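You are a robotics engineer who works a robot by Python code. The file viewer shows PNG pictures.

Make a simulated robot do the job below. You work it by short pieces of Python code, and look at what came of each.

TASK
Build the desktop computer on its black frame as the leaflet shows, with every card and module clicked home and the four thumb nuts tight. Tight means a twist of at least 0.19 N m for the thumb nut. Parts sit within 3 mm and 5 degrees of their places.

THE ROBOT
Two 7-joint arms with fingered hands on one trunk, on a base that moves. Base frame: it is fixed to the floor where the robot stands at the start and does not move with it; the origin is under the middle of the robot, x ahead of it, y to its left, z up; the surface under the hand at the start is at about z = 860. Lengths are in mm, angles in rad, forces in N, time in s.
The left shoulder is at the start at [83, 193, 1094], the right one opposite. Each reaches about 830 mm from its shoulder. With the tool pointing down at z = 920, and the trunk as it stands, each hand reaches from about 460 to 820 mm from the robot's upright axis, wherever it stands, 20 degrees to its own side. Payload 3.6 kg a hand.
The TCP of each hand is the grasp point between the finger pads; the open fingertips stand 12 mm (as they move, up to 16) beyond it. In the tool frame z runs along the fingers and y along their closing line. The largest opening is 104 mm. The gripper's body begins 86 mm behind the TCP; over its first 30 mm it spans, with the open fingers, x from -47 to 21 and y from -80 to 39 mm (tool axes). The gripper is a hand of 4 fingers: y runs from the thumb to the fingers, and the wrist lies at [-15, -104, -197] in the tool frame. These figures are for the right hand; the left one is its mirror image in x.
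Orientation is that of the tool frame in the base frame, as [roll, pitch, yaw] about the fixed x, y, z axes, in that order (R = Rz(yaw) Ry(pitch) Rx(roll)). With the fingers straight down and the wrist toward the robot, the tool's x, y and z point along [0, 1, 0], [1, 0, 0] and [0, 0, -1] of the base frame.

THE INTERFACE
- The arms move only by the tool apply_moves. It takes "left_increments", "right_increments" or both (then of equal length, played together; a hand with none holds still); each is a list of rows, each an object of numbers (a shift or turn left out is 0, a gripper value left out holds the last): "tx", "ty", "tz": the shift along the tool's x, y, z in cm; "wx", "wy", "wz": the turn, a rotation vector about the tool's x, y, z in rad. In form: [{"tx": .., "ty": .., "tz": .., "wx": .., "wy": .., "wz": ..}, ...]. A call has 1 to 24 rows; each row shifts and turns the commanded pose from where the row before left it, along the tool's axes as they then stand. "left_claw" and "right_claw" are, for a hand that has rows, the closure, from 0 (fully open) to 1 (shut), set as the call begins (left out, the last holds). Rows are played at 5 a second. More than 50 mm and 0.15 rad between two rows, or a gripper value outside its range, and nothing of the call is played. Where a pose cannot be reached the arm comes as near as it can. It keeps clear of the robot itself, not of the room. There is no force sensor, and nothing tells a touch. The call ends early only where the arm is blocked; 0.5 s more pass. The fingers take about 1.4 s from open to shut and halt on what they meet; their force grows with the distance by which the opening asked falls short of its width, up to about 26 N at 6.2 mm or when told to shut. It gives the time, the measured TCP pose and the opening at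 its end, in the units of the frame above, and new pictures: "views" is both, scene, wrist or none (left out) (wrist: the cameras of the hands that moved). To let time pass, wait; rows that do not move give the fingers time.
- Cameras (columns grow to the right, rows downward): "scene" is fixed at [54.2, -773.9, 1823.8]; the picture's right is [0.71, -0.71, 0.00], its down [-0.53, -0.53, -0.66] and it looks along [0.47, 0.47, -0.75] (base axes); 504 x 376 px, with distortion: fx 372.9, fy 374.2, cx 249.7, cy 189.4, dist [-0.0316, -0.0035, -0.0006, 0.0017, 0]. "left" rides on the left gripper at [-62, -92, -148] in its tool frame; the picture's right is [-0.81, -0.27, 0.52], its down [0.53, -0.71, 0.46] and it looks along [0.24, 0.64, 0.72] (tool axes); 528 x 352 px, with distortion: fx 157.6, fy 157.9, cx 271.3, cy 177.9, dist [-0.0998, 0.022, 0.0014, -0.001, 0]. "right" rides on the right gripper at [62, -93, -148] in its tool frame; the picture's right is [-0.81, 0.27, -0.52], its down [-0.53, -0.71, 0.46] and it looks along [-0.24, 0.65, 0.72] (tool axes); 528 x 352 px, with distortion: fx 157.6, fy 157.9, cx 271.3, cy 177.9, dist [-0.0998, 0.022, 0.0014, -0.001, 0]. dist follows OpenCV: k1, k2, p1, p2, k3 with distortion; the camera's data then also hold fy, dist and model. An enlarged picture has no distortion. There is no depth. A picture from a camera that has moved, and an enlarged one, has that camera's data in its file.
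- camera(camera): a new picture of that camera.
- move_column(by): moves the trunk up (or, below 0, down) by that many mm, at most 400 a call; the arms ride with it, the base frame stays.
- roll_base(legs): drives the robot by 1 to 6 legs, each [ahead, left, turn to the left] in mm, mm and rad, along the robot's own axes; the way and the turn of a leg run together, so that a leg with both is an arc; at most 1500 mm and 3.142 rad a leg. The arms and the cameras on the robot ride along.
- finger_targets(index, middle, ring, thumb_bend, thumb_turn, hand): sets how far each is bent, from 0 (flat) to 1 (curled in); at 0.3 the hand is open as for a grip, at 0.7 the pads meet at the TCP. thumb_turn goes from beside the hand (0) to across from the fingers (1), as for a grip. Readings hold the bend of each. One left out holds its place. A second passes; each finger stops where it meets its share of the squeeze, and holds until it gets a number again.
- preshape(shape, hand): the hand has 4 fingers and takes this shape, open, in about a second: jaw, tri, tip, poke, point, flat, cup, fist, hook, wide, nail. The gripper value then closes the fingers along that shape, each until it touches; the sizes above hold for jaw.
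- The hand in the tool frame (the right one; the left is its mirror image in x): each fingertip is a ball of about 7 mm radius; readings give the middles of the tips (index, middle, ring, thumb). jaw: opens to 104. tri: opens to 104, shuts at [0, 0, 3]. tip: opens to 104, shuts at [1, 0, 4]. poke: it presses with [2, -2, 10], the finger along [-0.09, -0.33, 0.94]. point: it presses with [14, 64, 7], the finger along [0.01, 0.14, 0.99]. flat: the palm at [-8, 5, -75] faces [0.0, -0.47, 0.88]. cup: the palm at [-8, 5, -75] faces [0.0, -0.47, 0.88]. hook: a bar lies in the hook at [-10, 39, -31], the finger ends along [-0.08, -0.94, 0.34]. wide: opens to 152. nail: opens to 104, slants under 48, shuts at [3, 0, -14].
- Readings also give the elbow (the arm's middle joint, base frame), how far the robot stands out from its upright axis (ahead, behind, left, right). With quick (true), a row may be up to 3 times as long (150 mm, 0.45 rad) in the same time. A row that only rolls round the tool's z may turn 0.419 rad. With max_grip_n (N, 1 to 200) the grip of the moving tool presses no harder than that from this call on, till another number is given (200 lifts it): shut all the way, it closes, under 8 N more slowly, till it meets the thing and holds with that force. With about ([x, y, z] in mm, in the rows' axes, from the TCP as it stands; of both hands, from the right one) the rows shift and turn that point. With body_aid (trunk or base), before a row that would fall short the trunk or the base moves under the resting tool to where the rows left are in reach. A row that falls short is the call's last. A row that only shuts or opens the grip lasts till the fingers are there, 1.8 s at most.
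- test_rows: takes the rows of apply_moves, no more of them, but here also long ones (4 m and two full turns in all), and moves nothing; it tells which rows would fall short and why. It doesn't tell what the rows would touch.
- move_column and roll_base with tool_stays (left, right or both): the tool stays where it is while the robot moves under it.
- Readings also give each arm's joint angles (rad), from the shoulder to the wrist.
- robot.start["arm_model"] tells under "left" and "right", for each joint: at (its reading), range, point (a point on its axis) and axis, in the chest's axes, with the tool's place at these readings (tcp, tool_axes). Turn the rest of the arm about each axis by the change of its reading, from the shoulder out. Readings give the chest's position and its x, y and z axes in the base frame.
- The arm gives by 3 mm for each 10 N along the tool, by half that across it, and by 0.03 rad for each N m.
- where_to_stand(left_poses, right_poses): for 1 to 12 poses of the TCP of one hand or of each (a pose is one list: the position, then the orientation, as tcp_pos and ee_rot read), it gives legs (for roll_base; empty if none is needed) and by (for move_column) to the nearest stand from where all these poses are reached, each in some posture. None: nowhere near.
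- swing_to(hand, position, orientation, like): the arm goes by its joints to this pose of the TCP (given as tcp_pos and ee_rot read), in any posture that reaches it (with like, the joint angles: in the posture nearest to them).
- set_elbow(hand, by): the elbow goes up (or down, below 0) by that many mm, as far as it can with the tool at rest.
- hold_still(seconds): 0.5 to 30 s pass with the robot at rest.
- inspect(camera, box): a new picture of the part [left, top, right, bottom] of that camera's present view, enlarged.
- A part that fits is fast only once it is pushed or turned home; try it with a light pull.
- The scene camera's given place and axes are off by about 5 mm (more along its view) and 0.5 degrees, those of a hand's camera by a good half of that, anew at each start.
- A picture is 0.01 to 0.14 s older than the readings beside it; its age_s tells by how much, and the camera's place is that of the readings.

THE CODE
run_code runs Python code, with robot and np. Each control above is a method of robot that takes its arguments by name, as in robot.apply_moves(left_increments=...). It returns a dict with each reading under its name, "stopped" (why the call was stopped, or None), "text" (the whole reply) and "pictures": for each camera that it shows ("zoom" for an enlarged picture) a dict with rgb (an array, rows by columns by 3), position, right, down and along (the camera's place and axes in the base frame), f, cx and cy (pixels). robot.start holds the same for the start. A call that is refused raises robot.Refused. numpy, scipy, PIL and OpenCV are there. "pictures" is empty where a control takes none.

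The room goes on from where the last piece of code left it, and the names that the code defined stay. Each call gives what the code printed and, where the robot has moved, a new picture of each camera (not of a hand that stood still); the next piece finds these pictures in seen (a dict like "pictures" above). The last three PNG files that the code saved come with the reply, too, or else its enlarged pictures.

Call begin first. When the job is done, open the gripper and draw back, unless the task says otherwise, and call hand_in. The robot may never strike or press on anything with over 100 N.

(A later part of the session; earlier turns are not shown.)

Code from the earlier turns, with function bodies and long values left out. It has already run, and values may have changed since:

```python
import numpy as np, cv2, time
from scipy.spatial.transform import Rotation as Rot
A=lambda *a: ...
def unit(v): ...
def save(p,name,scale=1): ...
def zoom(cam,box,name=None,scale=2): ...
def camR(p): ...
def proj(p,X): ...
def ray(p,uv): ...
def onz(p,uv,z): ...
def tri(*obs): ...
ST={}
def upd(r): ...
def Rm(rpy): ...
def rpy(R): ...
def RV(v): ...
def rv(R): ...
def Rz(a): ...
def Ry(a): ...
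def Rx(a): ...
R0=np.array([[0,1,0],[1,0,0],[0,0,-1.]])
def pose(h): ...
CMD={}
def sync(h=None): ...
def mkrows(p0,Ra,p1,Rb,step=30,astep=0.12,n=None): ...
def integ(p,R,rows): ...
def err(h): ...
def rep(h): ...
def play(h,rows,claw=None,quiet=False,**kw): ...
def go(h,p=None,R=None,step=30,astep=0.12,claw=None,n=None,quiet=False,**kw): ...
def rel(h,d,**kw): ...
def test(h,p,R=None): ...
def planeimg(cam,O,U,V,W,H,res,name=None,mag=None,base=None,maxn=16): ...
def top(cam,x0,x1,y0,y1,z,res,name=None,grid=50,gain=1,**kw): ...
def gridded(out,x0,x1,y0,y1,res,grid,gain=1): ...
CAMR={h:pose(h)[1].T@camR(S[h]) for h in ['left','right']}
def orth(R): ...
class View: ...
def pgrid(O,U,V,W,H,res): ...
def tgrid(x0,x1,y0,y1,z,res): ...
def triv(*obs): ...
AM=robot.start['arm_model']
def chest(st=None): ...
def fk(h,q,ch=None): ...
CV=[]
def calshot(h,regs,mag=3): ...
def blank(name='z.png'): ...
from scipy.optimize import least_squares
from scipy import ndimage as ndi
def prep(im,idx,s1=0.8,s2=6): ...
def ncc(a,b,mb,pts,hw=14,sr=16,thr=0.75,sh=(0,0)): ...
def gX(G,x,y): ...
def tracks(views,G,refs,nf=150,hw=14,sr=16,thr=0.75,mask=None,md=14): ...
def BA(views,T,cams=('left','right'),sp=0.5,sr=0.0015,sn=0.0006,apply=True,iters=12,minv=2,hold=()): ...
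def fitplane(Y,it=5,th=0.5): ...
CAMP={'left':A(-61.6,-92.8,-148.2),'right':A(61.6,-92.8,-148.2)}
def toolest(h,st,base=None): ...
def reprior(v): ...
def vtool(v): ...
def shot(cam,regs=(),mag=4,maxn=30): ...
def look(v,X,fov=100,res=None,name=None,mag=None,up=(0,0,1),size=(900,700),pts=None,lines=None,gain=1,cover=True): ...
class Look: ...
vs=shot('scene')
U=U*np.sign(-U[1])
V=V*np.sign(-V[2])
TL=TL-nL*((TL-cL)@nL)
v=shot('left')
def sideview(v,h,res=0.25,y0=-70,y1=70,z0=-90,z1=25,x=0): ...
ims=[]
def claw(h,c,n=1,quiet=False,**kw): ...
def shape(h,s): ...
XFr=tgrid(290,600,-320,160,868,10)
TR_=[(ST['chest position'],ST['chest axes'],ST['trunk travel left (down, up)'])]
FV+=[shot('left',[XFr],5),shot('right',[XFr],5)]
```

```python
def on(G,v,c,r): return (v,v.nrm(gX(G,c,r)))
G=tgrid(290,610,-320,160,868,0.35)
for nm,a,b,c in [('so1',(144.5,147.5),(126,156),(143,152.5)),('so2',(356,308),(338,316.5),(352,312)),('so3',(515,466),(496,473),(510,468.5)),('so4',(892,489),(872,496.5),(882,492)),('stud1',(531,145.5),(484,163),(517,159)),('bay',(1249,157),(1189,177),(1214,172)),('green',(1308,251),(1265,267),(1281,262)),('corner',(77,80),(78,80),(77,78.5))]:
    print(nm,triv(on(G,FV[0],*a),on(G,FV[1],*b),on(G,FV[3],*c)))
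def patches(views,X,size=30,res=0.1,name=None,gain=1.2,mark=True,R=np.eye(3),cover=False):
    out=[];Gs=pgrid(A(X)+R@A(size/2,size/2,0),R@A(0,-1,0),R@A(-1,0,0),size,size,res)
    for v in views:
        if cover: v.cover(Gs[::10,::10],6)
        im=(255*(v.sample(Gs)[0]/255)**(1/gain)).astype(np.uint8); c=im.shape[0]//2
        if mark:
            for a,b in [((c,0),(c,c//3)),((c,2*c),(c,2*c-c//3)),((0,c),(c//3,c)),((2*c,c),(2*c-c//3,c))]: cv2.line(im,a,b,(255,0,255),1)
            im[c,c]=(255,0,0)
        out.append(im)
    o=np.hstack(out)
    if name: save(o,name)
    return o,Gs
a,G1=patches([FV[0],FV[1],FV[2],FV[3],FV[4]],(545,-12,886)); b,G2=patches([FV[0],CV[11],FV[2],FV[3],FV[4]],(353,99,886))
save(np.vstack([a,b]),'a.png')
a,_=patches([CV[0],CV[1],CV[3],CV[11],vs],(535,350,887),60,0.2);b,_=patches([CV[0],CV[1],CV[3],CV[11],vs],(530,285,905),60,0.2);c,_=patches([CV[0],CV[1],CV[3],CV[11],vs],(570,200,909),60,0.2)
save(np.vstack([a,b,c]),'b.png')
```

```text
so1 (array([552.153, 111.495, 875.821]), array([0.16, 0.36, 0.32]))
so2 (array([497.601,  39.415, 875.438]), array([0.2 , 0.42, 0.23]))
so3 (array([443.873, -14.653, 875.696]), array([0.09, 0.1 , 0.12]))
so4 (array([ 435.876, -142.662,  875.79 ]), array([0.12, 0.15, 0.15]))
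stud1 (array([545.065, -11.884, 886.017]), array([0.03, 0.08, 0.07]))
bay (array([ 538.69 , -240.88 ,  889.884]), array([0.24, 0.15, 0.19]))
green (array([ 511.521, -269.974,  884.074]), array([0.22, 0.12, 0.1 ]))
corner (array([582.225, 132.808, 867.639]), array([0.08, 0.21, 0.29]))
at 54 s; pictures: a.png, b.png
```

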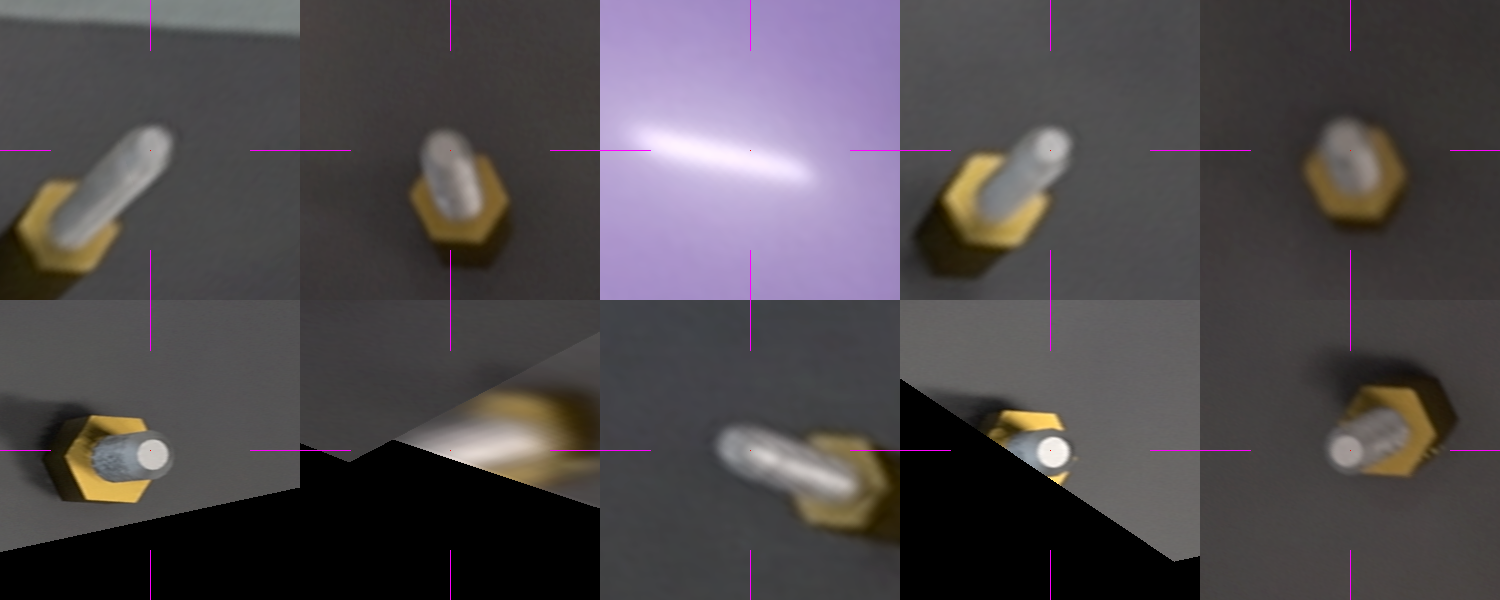

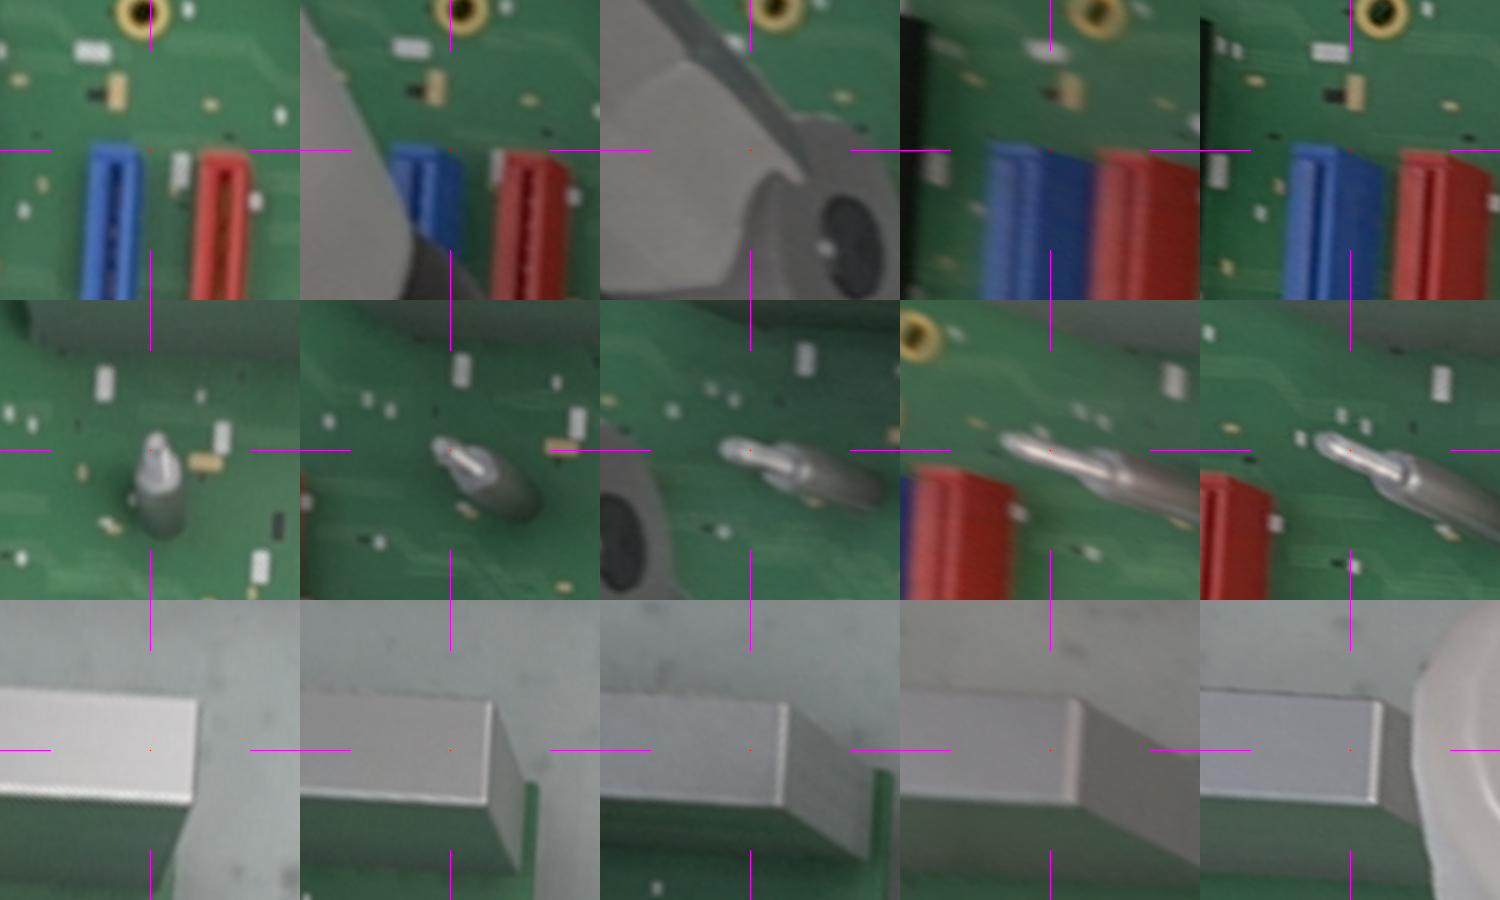

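```python
lib=r'''
TH=-3.58
RB=Rz(TH)
def YW(a): return Rz(TH+a)@R0
def chestat(bx,by,hd,hh):
    xs=[-100,0,70,140,200]
    cx=np.interp(hh,xs,[76,68.7,57.3,36.9,8]); cz=np.interp(hh,xs,[1005,1104.2,1171.2,1243.8,1304]); pit=np.interp(hh,xs,[37,33,28.7,21.3,9])
    return A(bx,by,0)+Rz(hd)@A(cx,0,cz),Rz(hd)@Ry(pit)
_AP={h:(A(AM[h]['point']),np.array([unit(a) for a in AM[h]['axis']]),A(AM[h]['at']),A(AM[h]['tcp']),orth(A(AM[h]['tool_axes']).T),A(AM[h]['range'])) for h in AM}
def _rot(a,t):
    K=np.array([[0,-a[2],a[1]],[a[2],0,-a[0]],[-a[1],a[0],0]]); return np.eye(3)+np.sin(t)*K+(1-np.cos(t))*K@K
def fkc(h,q):
    P,Ax,at,tc,Rt,rg=_AP[h]; R=np.eye(3); t=np.zeros(3); pts=np.zeros((7,3)); axs=np.zeros((7,3))
    for i in range(7):
        p=R@P[i]+t; a=R@Ax[i]; pts[i]=p; axs[i]=a; Q=_rot(a,q[i]-at[i]); R=Q@R; t=Q@(t-p)+p
    return R@tc+t,R@Rt,pts,axs
def ik(h,p,R,q0,ch,it=40,null=0.15):
    c,C=ch; p=C.T@(A(p)-c); R=C.T@R; q=A(q0).copy(); rg=_AP[h][5]
    for k in range(it):
        pp,Rr,pts,ax=fkc(h,q); E=R@Rr.T
        e=np.r_[(p-pp)/300,rv(E)]
        J=np.vstack([np.cross(ax,pp-pts).T/300,ax.T])
        Ji=J.T@np.linalg.inv(J@J.T+1e-3*np.eye(6))
        g=np.exp(-(q-rg[:,0])/0.25)-np.exp(-(rg[:,1]-q)/0.25)
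        dq=Ji@e+(np.eye(7)-Ji@J)@g*(null*3 if k<it-6 else 0)
        dq*=min(1,0.4/(np.abs(dq).max()+1e-9)); q=np.clip(q+dq,rg[:,0],rg[:,1])
    pp,Rr,pts,ax=fkc(h,q); e=np.linalg.norm(p-pp)+300*np.linalg.norm(rv(R@Rr.T))
    m=np.minimum(q-rg[:,0],rg[:,1]-q); m[3]=min(rg[3,1]-q[3],q[3]-0.45)
    return q,(m.min() if e<2 else -e/100),pts@C.T+c
QN={'left':A(2.0,0.7,-1.2,1.6,1.2,-1.3,1.0),'right':A(2.0,0.7,-1.2,1.6,-1.9,1.3,-2.0)}
def wallclear(P): return 545-0.063*(P[...,0]-315)-P[...,1]
def evalstand(h,poses,b,q0=None,verbose=False):
    ch=chestat(*b); q=QN[h] if q0 is None else q0; ms=[]
    for p,R in poses:
        q,m,pts=ik(h,p,R,q,ch); ms.append(m)
        if verbose: print('  m%.2f'%m,'q',q.round(2),'elbow',pts[3].round(),'wrist',pts[5].round(),'wall',(wallclear(pts[3:6])-80).min().round())
    return min(ms)
'''
open('lib6.py','w').write(lib); exec(lib)
PB=[((465,350,885),YW(90)),((465,350,950),YW(90)),((455,170,950),YW(90)),((443,-15,950),YW(90)),((443,-15,885),YW(90))]
t=time.time()
res=[]
for bx in (-100,-30,30):
  for by in (-50,50,150):
    for hd in (0,20,40):
      for hh in (0,100):
        res.append((evalstand('right',PB,(bx,by,hd,hh)),(bx,by,hd,hh)))
res.sort(reverse=True); print(time.time()-t)
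for r in res[:10]: print(r)
evalstand('right',PB,res[0][1],verbose=True)
print(robot.where_to_stand(right_poses=[list(map(float,p))+list(map(float,rpy(R))) for p,R in PB])['text'])
```

```text
7.845484972000122
(np.float64(-0.3558564800890986), (30, -50, 20, 0))
(np.float64(-0.5480773418534076), (30, -50, 40, 100))
(np.float64(-0.7089487968153375), (30, -50, 40, 0))
(np.float64(-0.7484505370485849), (30, -50, 20, 100))
(np.float64(-1.2551455398539373), (-30, -50, 20, 0))
(np.float64(-1.3026086392276839), (-30, -50, 40, 0))
(np.float64(-1.355512612550866), (-30, -50, 40, 100))
(np.float64(-1.5490646600438112), (30, 50, 20, 0))
(np.float64(-1.6049336411025745), (30, 50, 0, 0))
(np.float64(-1.959948742691728), (-30, 50, 20, 0))
  m-0.17 q [ 2.15 -0.09 -1.61  1.14 -1.61  0.89 -3.  ] elbow [ 446.  -43. 1093.] wrist [ 473.  245. 1082.] wall 210.0
  m-0.23 q [ 2.22 -0.1  -1.49  1.12 -1.58  1.02 -3.  ] elbow [ 444.  -42. 1118.] wrist [ 473.  245. 1147.] wall 210.0
  m0.15 q [ 2.23  0.51 -1.49  1.91 -1.64  1.04 -2.85] elbow [ 488. -222. 1118.] wrist [ 463.   65. 1147.] wall 391.0
  m-0.27 q [ 1.84  1.08 -1.01  2.33 -1.51  1.23 -3.  ] elbow [ 421. -394. 1057.] wrist [ 451. -120. 1147.] wall 576.0
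  m-0.36 q [ 2.    1.15 -1.45  2.34 -1.64  0.96 -3.  ] elbow [ 413. -407. 1074.] wrist [ 451. -120. 1082.] wall 576.0
legs: [[75.0, 150.0, 0.0]]
by: 0.0
at 54 s; pictures: scene
```

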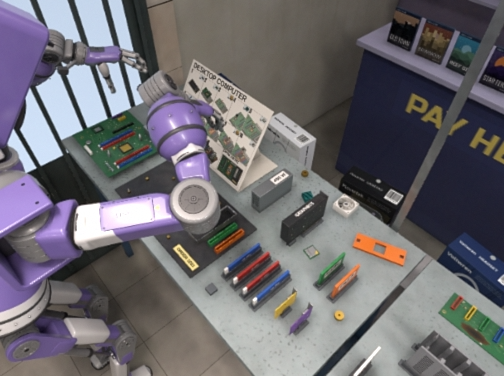

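```python
QN['right']=QN['left'].copy()
for h in ['right','left']:
  res=[]
  for bx in (-150,-80,-10):
    for by in (-50,50,150):
      for hd in (-20,0,20,40):
        for hh in (0,100):
          res.append((round(evalstand(h,PB,(bx,by,hd,hh)),2),(bx,by,hd,hh)))
  res.sort(reverse=True)
  print(h,res[:8])
  evalstand(h,PB,res[0][1],verbose=True)
```

```text
right [(np.float64(0.72), (-80, 150, 20, 100)), (np.float64(0.72), (-150, 50, 40, 0)), (np.float64(0.64), (-80, 150, 20, 0)), (np.float64(0.62), (-150, 150, 40, 0)), (np.float64(0.58), (-150, 150, 20, 0)), (np.float64(0.58), (-150, 50, 40, 100)), (np.float64(0.56), (-80, 50, 20, 0)), (np.float64(0.51), (-80, 150, 40, 100))]
  m0.85 q [ 1.67  0.45 -1.37  1.34  1.47 -0.93 -0.37] elbow [ 347.  -15. 1099.] wrist [ 473.  245. 1082.] wall 210.0
  m0.87 q [ 1.77  0.47 -1.34  1.4   1.52 -1.03 -0.3 ] elbow [ 355.  -19. 1131.] wrist [ 473.  245. 1147.] wall 210.0
  m0.74 q [ 1.66  1.   -1.25  1.78  1.67 -1.05 -0.48] elbow [ 306. -178. 1135.] wrist [ 463.   65. 1147.] wall 391.0
  m0.72 q [ 1.46  1.46 -1.11  1.79  2.02 -1.09 -0.99] elbow [ 209. -276. 1172.] wrist [ 451. -120. 1147.] wall 577.0
  m0.78 q [ 1.3   1.41 -1.11  1.74  2.   -0.96 -1.09] elbow [ 215. -271. 1153.] wrist [ 451. -120. 1082.] wall 577.0
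left [(np.float64(0.26), (-80, -50, 0, 100)), (np.float64(0.22), (-150, 50, -20, 100)), (np.float64(0.22), (-150, -50, 0, 100)), (np.float64(0.22), (-150, -50, -20, 100)), (np.float64(0.17), (-80, -50, 0, 0)), (np.float64(0.16), (-150, -50, 0, 0)), (np.float64(0.11), (-80, 150, -20, 100)), (np.float64(0.11), (-80, 50, 0, 0))]
  m0.39 q [ 1.92  0.92 -1.79  1.49  0.99 -1.62  2.16] elbow [ 197.  373. 1168.] wrist [ 443.  247. 1082.] wall 99.0
  m0.33 q [ 2.15  0.94 -1.92  1.54  1.11 -1.68  2.13] elbow [ 193.  377. 1211.] wrist [ 443.  247. 1147.] wall 95.0
  m0.29 q [ 2.27  0.53 -2.09  1.62  1.42 -1.72  2.55] elbow [ 264.  277. 1251.] wrist [ 433.   67. 1147.] wall 191.0
  m0.28 q [ 2.27 -0.01 -2.11  1.33  1.71 -1.72  2.72] elbow [ 292.  116. 1258.] wrist [ 421. -118. 1147.] wall 351.0
  m0.26 q [ 2.08 -0.   -2.07  1.26  1.54 -1.72  2.74] elbow [ 299.  116. 1201.] wrist [ 421. -118. 1082.] wall 350.0
at 54 s; pictures: none, as the robot has not moved
```

```python
print(ST['right_joint angles'])
qa=A(1.3,0.9,-0.9,1.7,-1.7,0.5,-2.0); qb=A(1.3,0.9,-0.9,1.7,1.44,-0.5,1.14)
for q in [A(ST['right_joint angles'])*(1-s)+qa*s for s in (0.33,0.66)]+[qa*(1-s)+qb*s for s in np.linspace(0,1,7)]:
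    p,R,pts,_=fk('right',q); print(p.round(),R[:,2].round(2),'cam',(p+R@CAMP['right']).round(),'el',pts[3].round(),'wr',pts[5].round())
```

```text
[1.951, 0.705, -1.218, 1.941, -2.039, 1.658, -2.007]
[ 541.  -69. 1114.] [-0.08  0.41 -0.91] cam [ 459.  -79. 1280.] el [ 292. -391. 1200.] wr [ 453. -170. 1294.]
[ 569.  -62. 1106.] [-0.05  0.74 -0.67] cam [ 486. -132. 1256.] el [ 267. -407. 1158.] wr [ 475. -220. 1233.]
[ 608. -103. 1106.] [ 0.13  0.93 -0.35] cam [ 504. -206. 1219.] el [ 233. -423. 1124.] wr [ 479. -275. 1165.]
[ 614.  -99. 1186.] [0.23 0.89 0.39] cam [ 545. -265. 1228.] el [ 233. -423. 1124.] wr [ 479. -275. 1165.]
[ 647. -139. 1222.] [0.63 0.39 0.67] cam [ 568. -298. 1167.] el [ 233. -423. 1124.] wr [ 479. -275. 1165.]
[ 677. -176. 1196.] [ 0.97 -0.02  0.26] cam [ 546. -269. 1103.] el [ 233. -423. 1124.] wr [ 479. -275. 1165.]
[ 678. -176. 1142.] [ 0.91  0.07 -0.41] cam [ 500. -211. 1103.] el [ 233. -423. 1124.] wr [ 479. -275. 1165.]
[ 649. -143. 1106.] [ 0.51  0.53 -0.68] cam [ 478. -184. 1164.] el [ 233. -423. 1124.] wr [ 479. -275. 1165.]
[ 608. -103. 1106.] [ 0.13  0.93 -0.35] cam [ 503. -206. 1219.] el [ 233. -423. 1124.] wr [ 479. -275. 1165.]
at 54 s; pictures: none, as the robot has not moved
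```

```python
go('left',[480,200,1150],Rz(0)@Ry(-10)@R0)
t=test('right',[430,-330,1120],Rz(10)@Ry(20)@R0)
r=robot.test_rows(left_increments=mkrows(*CMD['left'],A(480,200,1150),Rz(-60)@Ry(10)@R0,n=10)); print(r['text'])
```

```text
l t56 p [ 478.2  200.6 1151.1] err [-1.8  0.6  1.1] [-0.1 -0.3  0.1] w 103.7 q [ 1.48  0.94 -0.66  2.28  0.92 -1.74  0.95] 
every row is in reach
right fingertips at the last pose, as now bent (base frame): [[479.0, -315.0, 1099.0], [485.0, -332.0, 1097.0], [490.0, -348.0, 1101.0], [374.0, -340.0, 1139.0]]
every row is in reach
left fingertips at the last pose, as now bent (base frame): [[502.0, 148.0, 1137.0], [517.0, 155.0, 1136.0], [533.0, 162.0, 1140.0], [450.0, 250.0, 1159.0]]
at 56 s; pictures: scene, left
```

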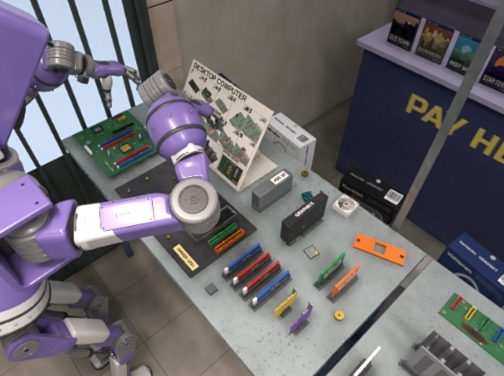

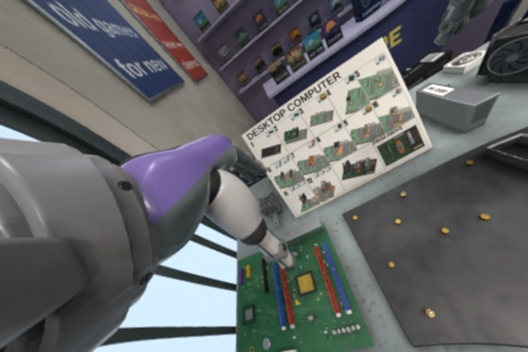

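```python
r=go('right',[430,-330,1120],Rz(25)@Ry(20)@R0)
v=shot('right')
im=v.sample(tgrid(-1200,600,-1200,900,0,2.5))[0]; save(gridded(im.astype(np.uint8),-1200,600,-1200,900,2.5,200,1.4),'a.png')
save(v.base,'b.png',2)
```

```text
r t58 p [ 430.  -332.  1119.3] err [ 0.  -2.  -0.7] [-0.  -0.2  0.5] w 102.7 q [ 1.82  1.27 -1.09  1.86 -1.54  1.64 -3.  ]
at 58 s; pictures: scene, right, a.png, b.png
```

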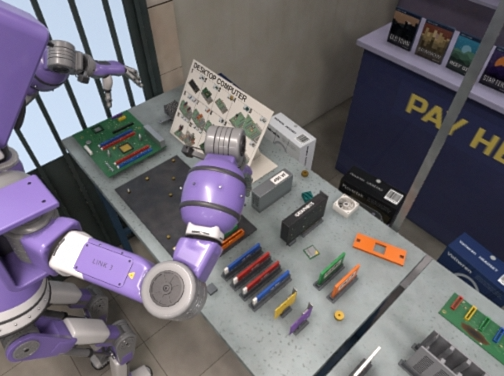

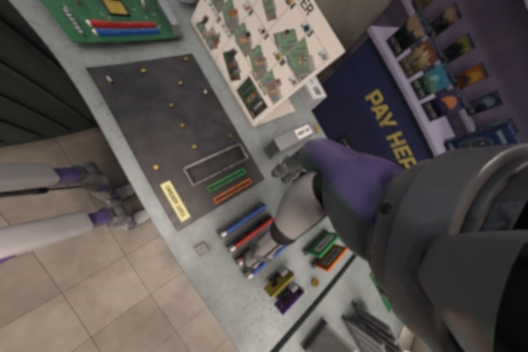

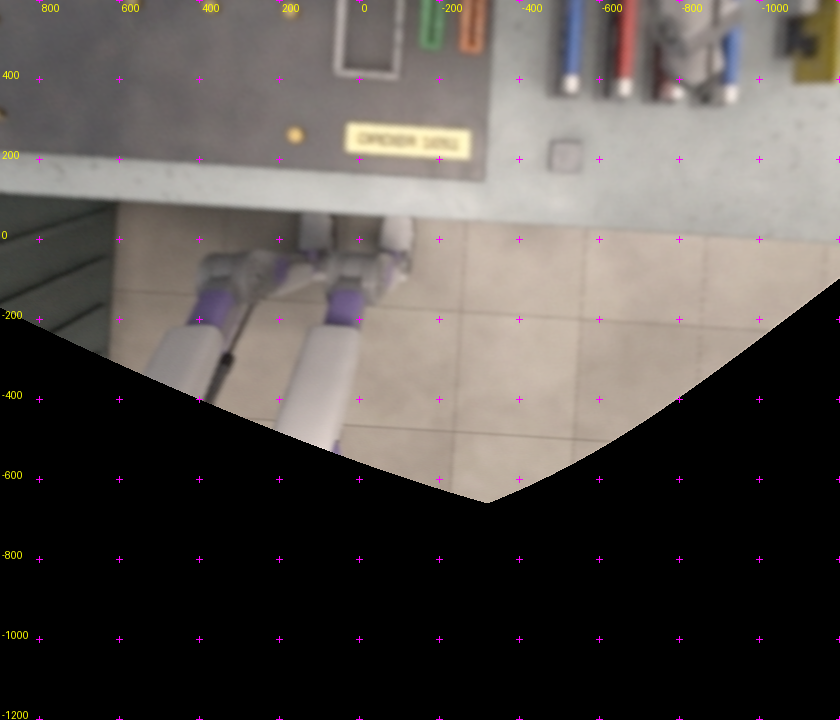

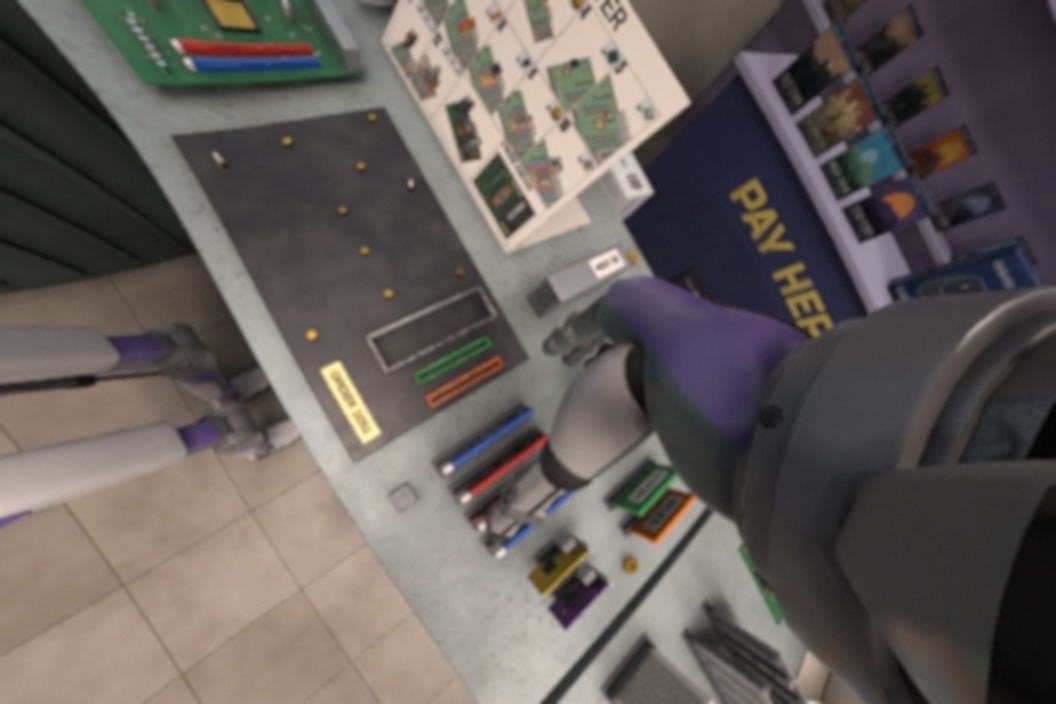

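```python
lib=r'''
def basep():
    b=ST['robot x, y, heading']; return A(b[0],b[1],np.degrees(b[2]))
def stand(x,y,hd=None,turnfirst=False,**kw):
    b=basep(); hd=b[2] if hd is None else hd
    d=Rz(-(hd if turnfirst else b[2]))@A(x-b[0],y-b[1],0); legs=[]
    if np.linalg.norm(d)>3: legs.append([float(d[0]),float(d[1]),0.])
    if abs(hd-b[2])>0.5: legs.insert(0 if turnfirst else len(legs),[0.,0.,float(np.radians(hd-b[2]))])
    if not legs: return
    r=upd(robot.roll_base(legs=legs,**kw)); sync(); print('base',basep(),'t',ST['clock'],'out',ST['stands out'],r['stopped'] or ''); return r
def column(by,**kw):
    r=upd(robot.move_column(by=float(by),**kw)); sync(); print('trunk',trunk(),r['stopped'] or ''); return r
def trunk(): return 211-ST['trunk travel left (down, up)'][1]
def swing(h,p,R,like=None):
    kw={} if like is None else {'like':[float(x) for x in like]}
    r=upd(robot.swing_to(hand=h,position=[float(x) for x in p],orientation=[float(x) for x in rpy(R)],**kw))
    if r['stopped']: print(r['text'][:500]); sync(h)
    else: CMD[h]=(A(p),R)
    rep(h); return r
def swingq(h,q):
    p,R,_,_=fk(h,q); return swing(h,p,R,q)
'''
open('lib7.py','w').write(lib); exec(lib)
go('right',[480,-250,1130],R0)
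stand(-200,-20)
qa=A(1.3,0.9,-0.9,1.7,-1.7,0.5,-2.0); qb=A(1.3,0.9,-0.9,1.7,1.44,-0.5,1.14)
print(fk('right',qa)[0],pose('left')[0])
r=swingq('right',qa)
if not r['stopped']: r=swingq('right',qb)
```

```text
r t60 p [ 480.4 -248.3 1132. ] err [0.4 1.7 2. ] [ 0.3 -0.5  0.4] w 102.7 q [ 1.82  1.18 -1.12  2.13 -1.94  1.48 -2.25] 
base [-199.7    -13.2     -0.229] t 61.7 out [556.0, 260.0, 510.0, 544.0] 
[ 406.51  -122.627 1110.812] [ 279.   179.9 1151.4]
r t64 p [ 405.8 -122.7 1111.7] err [-0.7 -0.1  0.9] [0.1 0.1 0.2] w 102.7 q [ 1.33  0.92 -0.95  1.7  -1.68  0.47 -2.  ] 
r t68 p [ 405.2 -122.7 1111. ] err [-1.8 -0.1  0.6] [ 0.1  0.  -0.1] w 102.7 q [ 1.41  0.94 -1.06  1.7   1.48 -0.41  1.17]
at 68 s; pictures: scene, right, left
```

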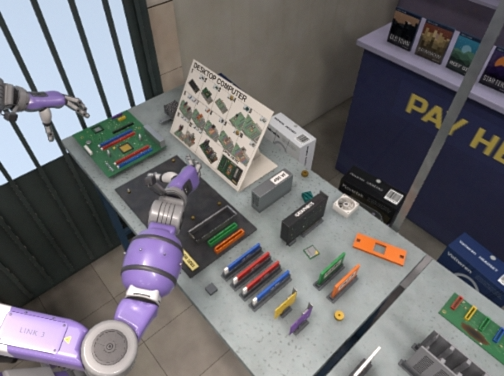

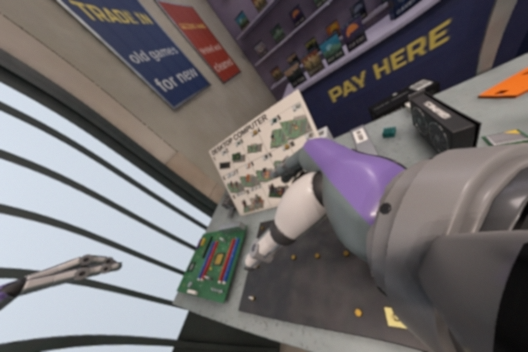

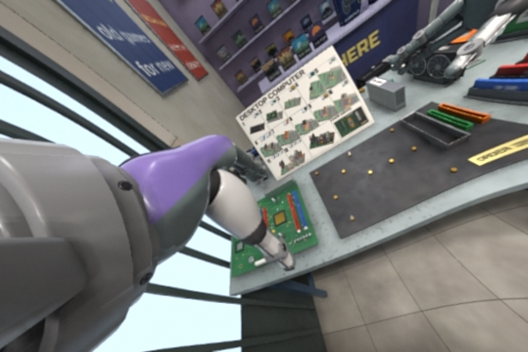

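```python
lib=r'''
ZT=863.5
def spheres(h,q,ch=None):
    c,C=ch or chest(); p,R,pts,_=fkc(h,q); p=C@p+c; R=C@R; pts=pts@C.T+c
    m=1 if h=='right' else -1; s,e,w=pts[1],pts[3],pts[5]
    Sx=[np.r_[s+(e-s)*t,62] for t in (0.45,0.72)]+[np.r_[e,76]]+[np.r_[e+(w-e)*t,r] for t,r in ((0.3,65),(0.55,84),(0.8,65))]+[np.r_[w,62]]
    for x,y,z,r in [(-15,-70,-150,45),(-12,-30,-108,45),(-12,15,-88,38),(0,-40,-60,22),(-11,50,-40,28),(-11,55,-8,22),(0,-57,-8,18),(62,-93,-148,22)]:
        Sx.append(np.r_[p+R@A(m*x,y,z),r])
    return np.array(Sx)
def boxd(P,c,Rb,hs):
    d=np.abs((P-c)@Rb)-hs; return np.linalg.norm(np.maximum(d,0),axis=-1)+np.minimum(d.max(-1),0)
OBS={}
def addbox(n,c,hs,R=None): OBS[n]=(A(c),RB if R is None else R,A(hs))
addbox('table',RB@A(585,-500,ZT-25),(305,1060,25))
addbox('leaflet',TL+U*210+V*152,(212,152,4),np.stack([U,V,np.cross(U,V)],1))
addbox('low',RB@A(585,-60,ZT+20),(270,600,25))
addbox('psu',(685,-252,900),(80,25,40)); addbox('gpu',(675,-408,910),(100,20,55)); addbox('drives',(585,-590,900),(55,35,45)); addbox('cooler',(725,322,895),(45,32,35))
addbox('pole',(860,-620,1200),(25,25,800))
def clear(h,q,ch=None,other=None,skip=(),base=None,nfing=0):
    Sx=spheres(h,q,ch); P=Sx[:,:3]; r=Sx[:,3]; o={}
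    o['wall']=(wallclear(P)+25-r).min()
    keep=np.ones(len(r),bool)
    if nfing: keep[10:14]=False
    for n,b in OBS.items():
        if n not in skip: o[n]=(boxd(P,*b)-r)[keep].min()
    c,C=ch or chest(); o['body']=(boxd(P,c+C@A(-20,0,-170),C,A(125,125,290))-r)[2:].min()
    if other is not None:
        for S2 in (other if isinstance(other,list) else [other]):
            o['other']=min(o.get('other',1e9),(np.linalg.norm(P[:,None]-S2[None,:,:3],axis=-1)-r[:,None]-S2[None,:,3]).min())
    k=min(o,key=o.get); return o[k],k
def oth(h): return 'left' if h=='right' else 'right'
def qnow(h): return A(ST[h+'_joint angles'])
def pathclear(h,q1,q0=None,ch=None,other='now',n=12,**k):
    q0=qnow(h) if q0 is None else q0
    if isinstance(other,str): other=spheres(oth(h),qnow(oth(h)))
    return min(clear(h,q0+(q1-q0)*s,ch,other,**k) for s in np.linspace(0,1,n)[1:])
def observe(h,C,T,ch=None,other='now',n=150,spread=30,q0=None,minc=25,seed=0,path=True,verbose=True,wq=8):
    rs=np.random.RandomState(seed); ch_=ch or chest(); qs=qnow(h) if q0 is None else q0; out=[]
    if isinstance(other,str): other=spheres(oth(h),qnow(oth(h)))
    m=1 if h=='left' else -1
    for i in range(n):
        c=A(C)+rs.randn(3)*spread*rs.rand(); d=unit(A(T)-c); nn=A(m*rs.uniform(0.45,1.0),rs.uniform(-0.55,0.55),1); dc=CAMR[h]@unit(nn)
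        Ra=Rot.align_vectors([d],[dc])[0].as_matrix(); R=RV(d*rs.uniform(-np.pi,np.pi))@Ra
        p=c-R@CAMP[h]
        if np.linalg.norm(p+R@A(0,-104,-197)-ch_[0])>800: continue
        q,mg,pts=ik(h,p,R,qs+rs.randn(7)*0.3*(i%2),ch_,it=30,null=0.05)
        if mg<0.12: continue
        cl=clear(h,q,ch_,other)
        if cl[0]<minc: continue
        pc=pathclear(h,q,qs,ch_,other) if path else cl
        sc=np.linalg.norm(c-C)+wq*np.linalg.norm(q-qs)+20*np.linalg.norm(nn[:2]-A(m*0.65,0))-0.3*min(cl[0],70)-20*min(mg,0.4)+(1000 if pc[0]<10 else 0)
        out.append((sc,q,p,R,c,cl,pc,mg))
    out.sort(key=lambda t:t[0])
    if verbose:
        for o in out[:3]: print('sc%.0f'%o[0],'q',o[1].round(2),'tcp',o[2].round(),'z',o[3][:,2].round(2),'cam',o[4].round(),'clr %.0f %s path %.0f %s m%.2f'%(o[5]+o[6]+(o[7],)))
    return out
'''
open('lib8.py','w').write(lib); exec(lib)
res=[]
for bx in (-140,-100,-60):
    for by in (0,40,80):
      for hd in (10,20,30):
        for hh in (30,100):
          res.append((round(evalstand('right',PB,(bx,by,hd,hh)),2),(bx,by,hd,hh)))
res.sort(reverse=True); print([(float(a),b) for a,b in res[:14]])
B1=(-80,40,20,70); ch=chestat(*B1); print(evalstand('right',PB,B1,verbose=True))
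oS=[spheres('right',ik('right',p,R,QN['right'],ch)[0],ch) for p,R in PB]
o=observe('left',(200,400,1000),(470,350,885),ch,oS,n=300,spread=80,path=False)
```

```text
[(0.7, (-140, 80, 30, 30)), (0.65, (-100, 80, 30, 100)), (0.64, (-100, 80, 20, 30)), (0.59, (-100, 80, 30, 30)), (0.59, (-100, 40, 30, 100)), (0.57, (-60, 80, 20, 100)), (0.57, (-100, 40, 30, 30)), (0.56, (-100, 0, 30, 30)), (0.52, (-140, 40, 30, 30)), (0.51, (-60, 80, 20, 30)), (0.51, (-140, 80, 30, 100)), (0.5, (-60, 40, 20, 100)), (0.5, (-60, 40, 20, 30)), (0.49, (-100, 80, 20, 100))]
  m0.50 q [ 1.83  0.1  -1.38  0.98  1.5  -0.96 -0.37] elbow [ 344.  -14. 1091.] wrist [ 473.  245. 1082.] wall 210.0
  m0.52 q [ 1.94  0.12 -1.37  1.03  1.56 -1.04 -0.32] elbow [ 352.  -17. 1127.] wrist [ 473.  245. 1147.] wall 210.0
  m0.84 q [ 1.86  0.71 -1.32  1.67  1.58 -1.07 -0.26] elbow [ 354. -201. 1115.] wrist [ 463.   65. 1147.] wall 391.0
  m0.61 q [ 1.7   1.24 -1.18  1.91  1.82 -1.1  -0.59] elbow [ 268. -343. 1127.] wrist [ 451. -120. 1147.] wall 577.0
  m0.64 q [ 1.55  1.22 -1.19  1.87  1.75 -0.97 -0.67] elbow [ 266. -341. 1105.] wrist [ 451. -120. 1082.] wall 577.0
0.5039763660329204
sc22 q [ 0.61  0.84 -0.04  2.2   0.38 -0.89  0.16] tcp [350. 511. 975.] z [ 0.52  0.4  -0.75] cam [ 204.  403. 1014.] clr 30 wall path 30 wall m0.31
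sc32 q [ 0.23  0.76 -0.15  2.36  0.83 -1.06  2.3 ] tcp [257. 290. 845.] z [ 0.65 -0.71 -0.25] cam [191. 387. 989.] clr 29 table path 29 table m0.16
sc49 q [ 0.08  1.05 -0.04  2.39  0.85 -0.81  2.26] tcp [241. 334. 868.] z [ 0.63 -0.72 -0.3 ] cam [ 165.  410. 1019.] clr 38 table path 38 table m0.12
at 68 s; pictures: none, as the robot has not moved
```

```python
column(-70)
B1=(-90,40,22,70); ch=chestat(*B1); print(evalstand('right',PB,B1))
oS=[spheres('right',ik('right',p,R,QN['right'],ch)[0],ch) for p,R in PB]
o=observe('left',(170,380,1020),(470,330,885),ch,oS,n=600,spread=80,path=False,minc=55)
for k in o[:3]: print(pathclear('left',k[1]), spheres('left',k[1],ch)[[2,6],:3].round())
```

```text
trunk 71.0 
0.5273817035332264
sc74 q [ 0.59  0.58 -0.08  2.36  0.97 -1.78  2.85] tcp [250. 331. 888.] z [ 0.75 -0.5  -0.42] cam [ 205.  436. 1034.] clr 62 table path 62 table m0.15
sc103 q [-0.04  0.44  0.33  2.21  1.17 -0.85  1.11] tcp [204. 387. 845.] z [ 0.66 -0.7  -0.26] cam [ 86. 438. 979.] clr 62 table path 62 table m0.31
sc107 q [ 0.17  0.9  -0.03  2.26 -0.15 -0.07  0.54] tcp [293. 415. 957.] z [ 0.86  0.17 -0.49] cam [115. 371. 932.] clr 56 table path 56 table m0.26
(np.float64(33.283536696410344), 'table') [[-108.  423.  903.]
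 [ 129.  394. 1066.]]
(np.float64(-6.058548575530741), 'table') [[-256.  335.  909.]
 [   8.  451.  933.]]
(np.float64(31.821983731275317), 'low') [[-217.  459.  967.]
 [  72.  436.  979.]]
at 69 s; pictures: scene, right, left
```

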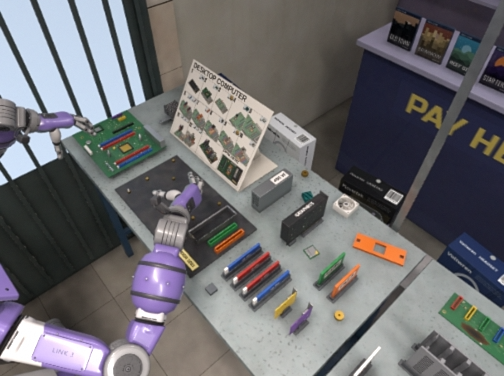

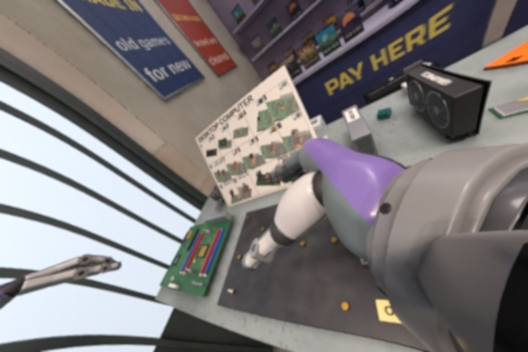

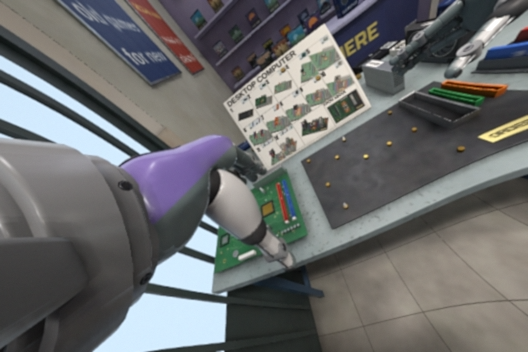

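```python
qL=o[2][1]
r=swingq('left',qL)
q,m,_=ik('right',(380,-150,1060),Rz(65)@R0,qnow('right'),chest()); print(q,m,pathclear('right',q))
if pathclear('right',q)[0]>20 and not r['stopped']:
    swing('right',(380,-150,1060),Rz(65)@R0,q)
    print([clear(h,qnow(h),chestat(-200,-13,22,70)) for h in ('left','right')],[clear(h,qnow(h),chestat(*B1)) for h in ('left','right')])
```

```text
l t72 p [292.5 183.9 958.9] err [-0.  -0.8  0.9] [-0.1  0.1  0.2] w 103.8 q [ 0.17  0.89 -0.03  2.26 -0.1  -0.07  0.48] 
[ 1.988  0.719 -1.125  1.44   1.723 -1.361 -0.428] 0.6456505599313445 (np.float64(97.65408332559863), 'low')
r t74 p [ 379.3 -149.9 1059.3] err [-0.7  0.1 -0.7] [ 0.1 -0.1 -0.1] w 102.7 q [ 1.93  0.7  -1.05  1.44  1.68 -1.4  -0.42] 
[(np.float64(124.16566099783165), 'wall'), (np.float64(132.44226722391963), 'low')] [(np.float64(53.412623284891154), 'table'), (np.float64(132.44226722391963), 'low')]
at 74 s; pictures: scene, right, left
```

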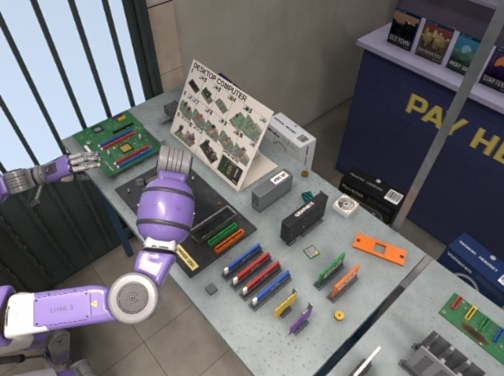

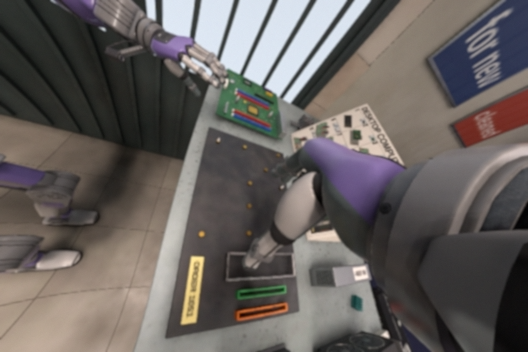

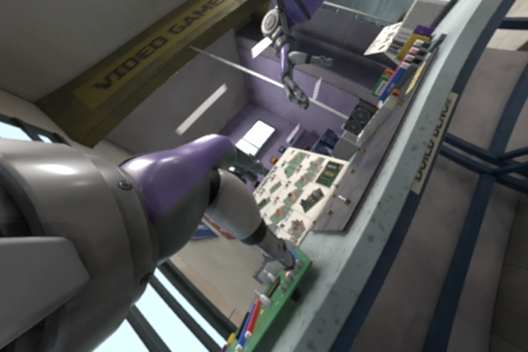

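```python
stand(-90,40,22,turnfirst=True)
v=shot('left'); look(v,(450,350,875),380,name='a.png',size=(1300,500),gain=1.4)
look(v,(450,0,875),450,name='b.png',size=(1300,500),gain=1.4)
```

```text
base [-89.3    35.8    22.231] t 77.1 out [644.0, 260.0, 513.0, 453.0]
at 77 s; pictures: scene, right, left, a.png, b.png
```

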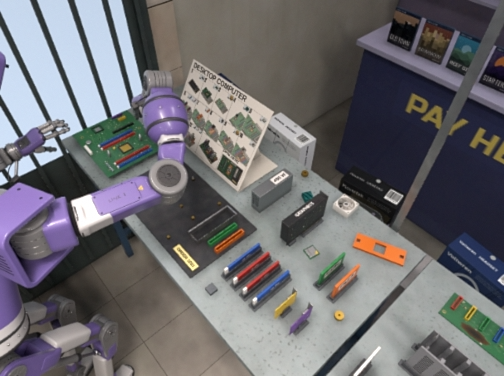

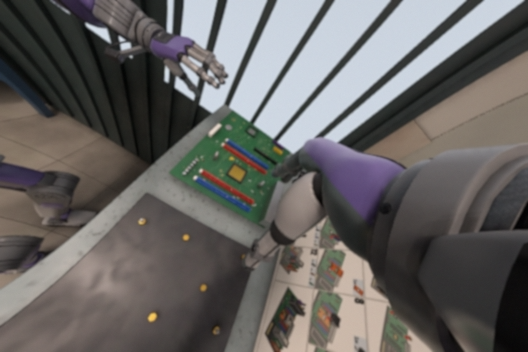

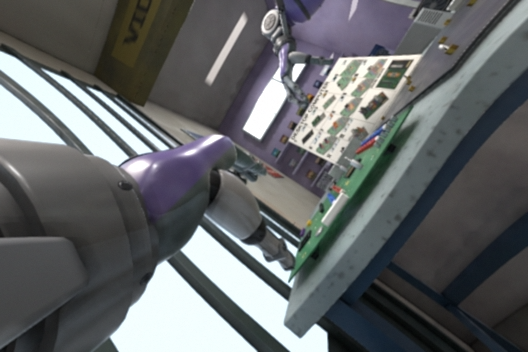

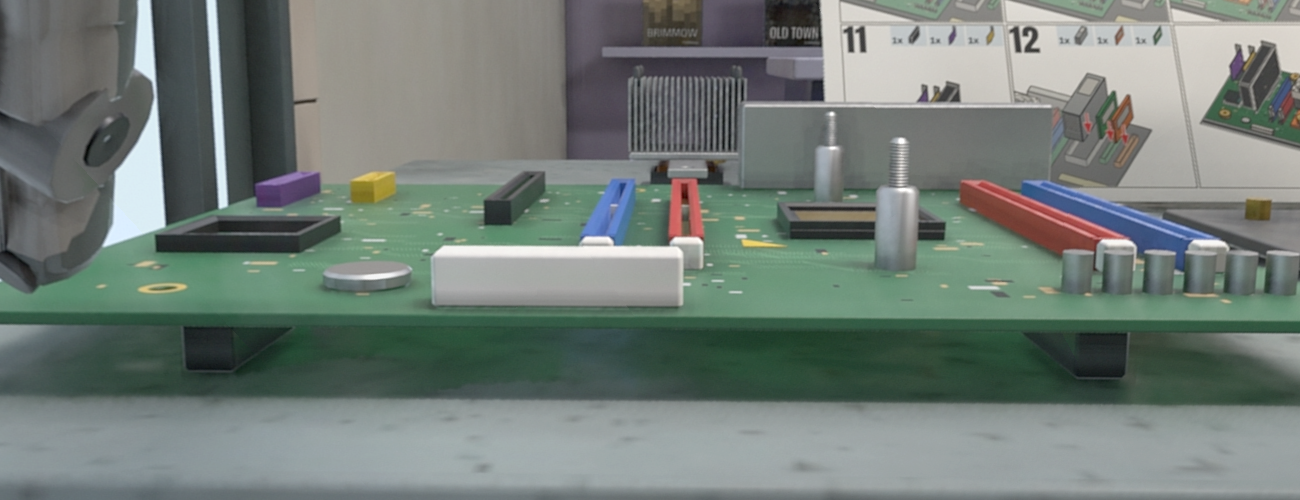

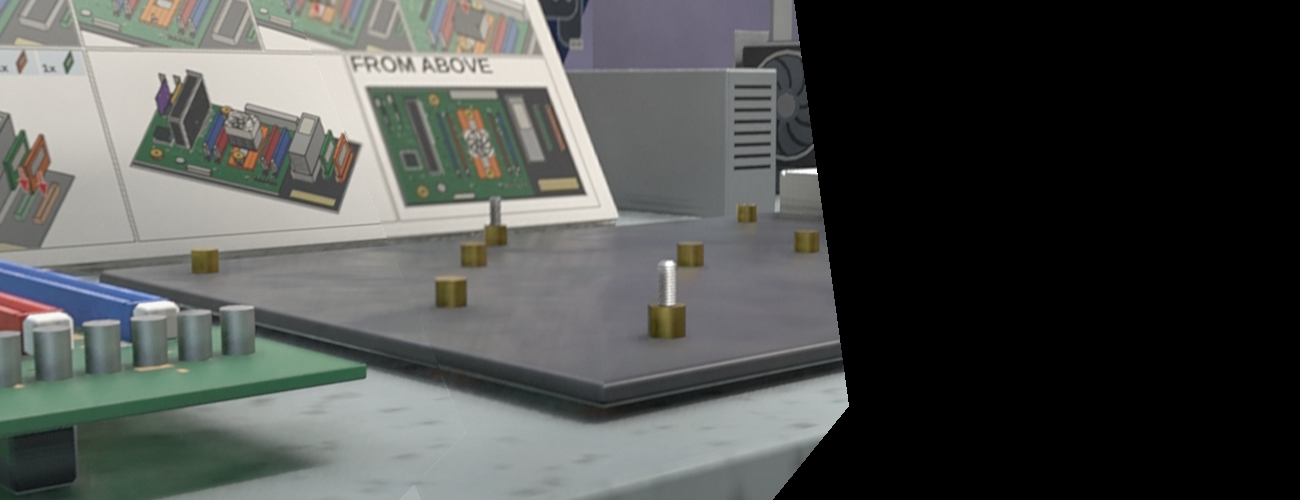

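```python
lib=r'''
class Map:
    """flat texture on z=0 of an object frame (pose p,R)"""
    def __init__(s,p,R,x0,x1,y0,y1,res,z=0):
        s.p,s.R=A(p),R; s.G=tgrid(x0,x1,y0,y1,z,res); s.res=res; s.refs=[]
    def W(s,X,pose=None):
        p,R=pose or (s.p,s.R); return np.asarray(X,float)@R.T+p
    def add(s,v,mask=None,nf=300,hw=12,md=10,pose=None,q=0.02):
        im,idx=v.sample(s.W(s.G,pose),usebase=False); a,m=prep(im,idx); m=ndi.binary_erosion(m,iterations=hw+2)
        if mask is not None: m&=mask
        pts=cv2.goodFeaturesToTrack(a,nf,q,md,mask=m.astype(np.uint8),blockSize=7)[:,0].astype(int)
        s.refs.append((a,pts,hw,im.astype(np.uint8))); return len(pts)
    def match(s,v,pose=None,sr=10,thr=0.72):
        Gw=s.W(s.G,pose); b,mb=prep(*v.sample(Gw,usebase=False)); Xo=[];N=[]
        for a,pts,hw,_ in s.refs:
            for k,(x,y,c) in ncc(a,b,mb,pts,hw,sr,thr).items():
                Xo.append(gX(s.G,*pts[k])); N.append(v.nrm(gX(Gw,x,y)))
        return np.array(Xo).reshape(-1,3),np.array(N).reshape(-1,2)
    def pts(s,pose=None): return s.W(s.G[::15,::15].reshape(-1,3),pose)
def robust(fun,n,sig,prior):
    x=np.zeros(n)
    for sc in (20,6,2,1):
        x=least_squares(lambda x:np.r_[fun(x).ravel()/sig,x/prior],x,loss='cauchy',f_scale=sc,x_scale=prior).x
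    e=np.linalg.norm(fun(x),axis=1)/sig; m=e<2.5
    if m.sum()>=3:
        o=least_squares(lambda x:np.r_[fun(x)[m].ravel()/sig,x/prior],x,x_scale=prior); x=o.x
        sd=np.sqrt(np.diag(np.linalg.inv(o.jac.T@o.jac)))
    else: sd=prior
    return x,m,np.median(e[m]) if m.any() else 0,sd
def locate(v,maps,sr=8,sp=0.6,srot=0.0015,quiet=False,it=1):
    for i in range(it):
        Xs=[];Ns=[]
        for M in maps:
            Xo,N=M.match(v,sr=sr); Xs.append(M.W(Xo)); Ns.append(N)
        Xw=np.vstack(Xs); N=np.vstack(Ns)
        if len(N)<6: print('locate: few matches',len(N)); return v
        v.fix=None; P,R=v.P; w=1/np.sqrt(1+(N**2).sum(1))[:,None]
        def f(x):
            c=(Xw-P-x[:3])@(RV(x[3:])@R); return (c[:,:2]/c[:,2:]-N)*w
        x,m,e,sd=robust(f,6,0.0006,A([sp]*3+[srot]*3)); v.fix=(P+x[:3],RV(x[3:])@R)
    if not quiet: print('loc',v.cam,'n',[len(n) for n in Ns],'inl',m.sum(),'e%.2f'%e,'d',x[:3].round(2),np.degrees(x[3:]).round(2),'sd',sd[:3].round(2))
    return v
def objpose(M,views,pose=None,sr=10,it=2,prior=(5,5,5,.05,.05,.05),quiet=False):
    p,R=pose or (M.p,M.R)
    for i in range(it):
        D=[(v,)+M.match(v,(p,R),sr=sr if i==0 else 6) for v in views]; D=[d for d in D if len(d[1])]
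        if sum(len(d[1]) for d in D)<5: print('objpose: few matches'); return p,R
        def f(x):
            Rr=RV(x[3:])@R
            return np.vstack([(v.nrm(Xo@Rr.T+p+x[:3])-N)/np.sqrt(1+(N**2).sum(1))[:,None] for v,Xo,N in D])
        x,m,e,sd=robust(f,6,0.0006 if len(views)==1 else 0.001,A(prior)); p=p+x[:3]; R=RV(x[3:])@R
    if not quiet: print('obj n',[len(d[1]) for d in D],'inl',m.sum(),'e%.2f'%e,'p',p.round(2),'rot',np.degrees(rv(RB.T@R)).round(2),'sd',sd[:3].round(2),np.degrees(sd[3:]).round(2))
    return p,R
'''
open('lib9.py','w').write(lib); exec(lib)
MB=Map((466.7,347.1,879.08),RB,-125,125,-156,156,0.5)
RLf=np.stack([-V,-U,np.cross(V,U)],1); ML=Map(TL+U*210+V*152,RLf,-152,152,-212,212,0.7)
ims=[v.sample(MB.W(tgrid(-125,125,-156,156,0,0.25)))[0] for v in (CV[0],vs)]
def gridB(im,x0,x1,y0,y1,res,g=20): return gridded(im.astype(np.uint8),x0,x1,y0,y1,res,g)
save(gridB(ims[1],-125,125,-156,156,0.25),'a.png')
print([ML.add(CV[i],hw=14,md=16,nf=200) for i in (1,4,10)])
vl=v; vl.cover(ML.pts(),3); locate(vl,[ML])
vr=shot('right',[ML.pts(),MB.pts()],4); locate(vr,[ML])
```

```text
[172, 200, 200]
loc left n [495] inl 491 e0.38 d [-1.17  0.47  1.3 ] [0.01 0.11 0.06] sd [0.16 0.18 0.22]
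loc right n [195] inl 195 e0.46 d [-0.47  0.34 -0.55] [ 0.05 -0.04 -0.04] sd [0.25 0.23 0.2 ]
at 77 s; pictures: a.png
```

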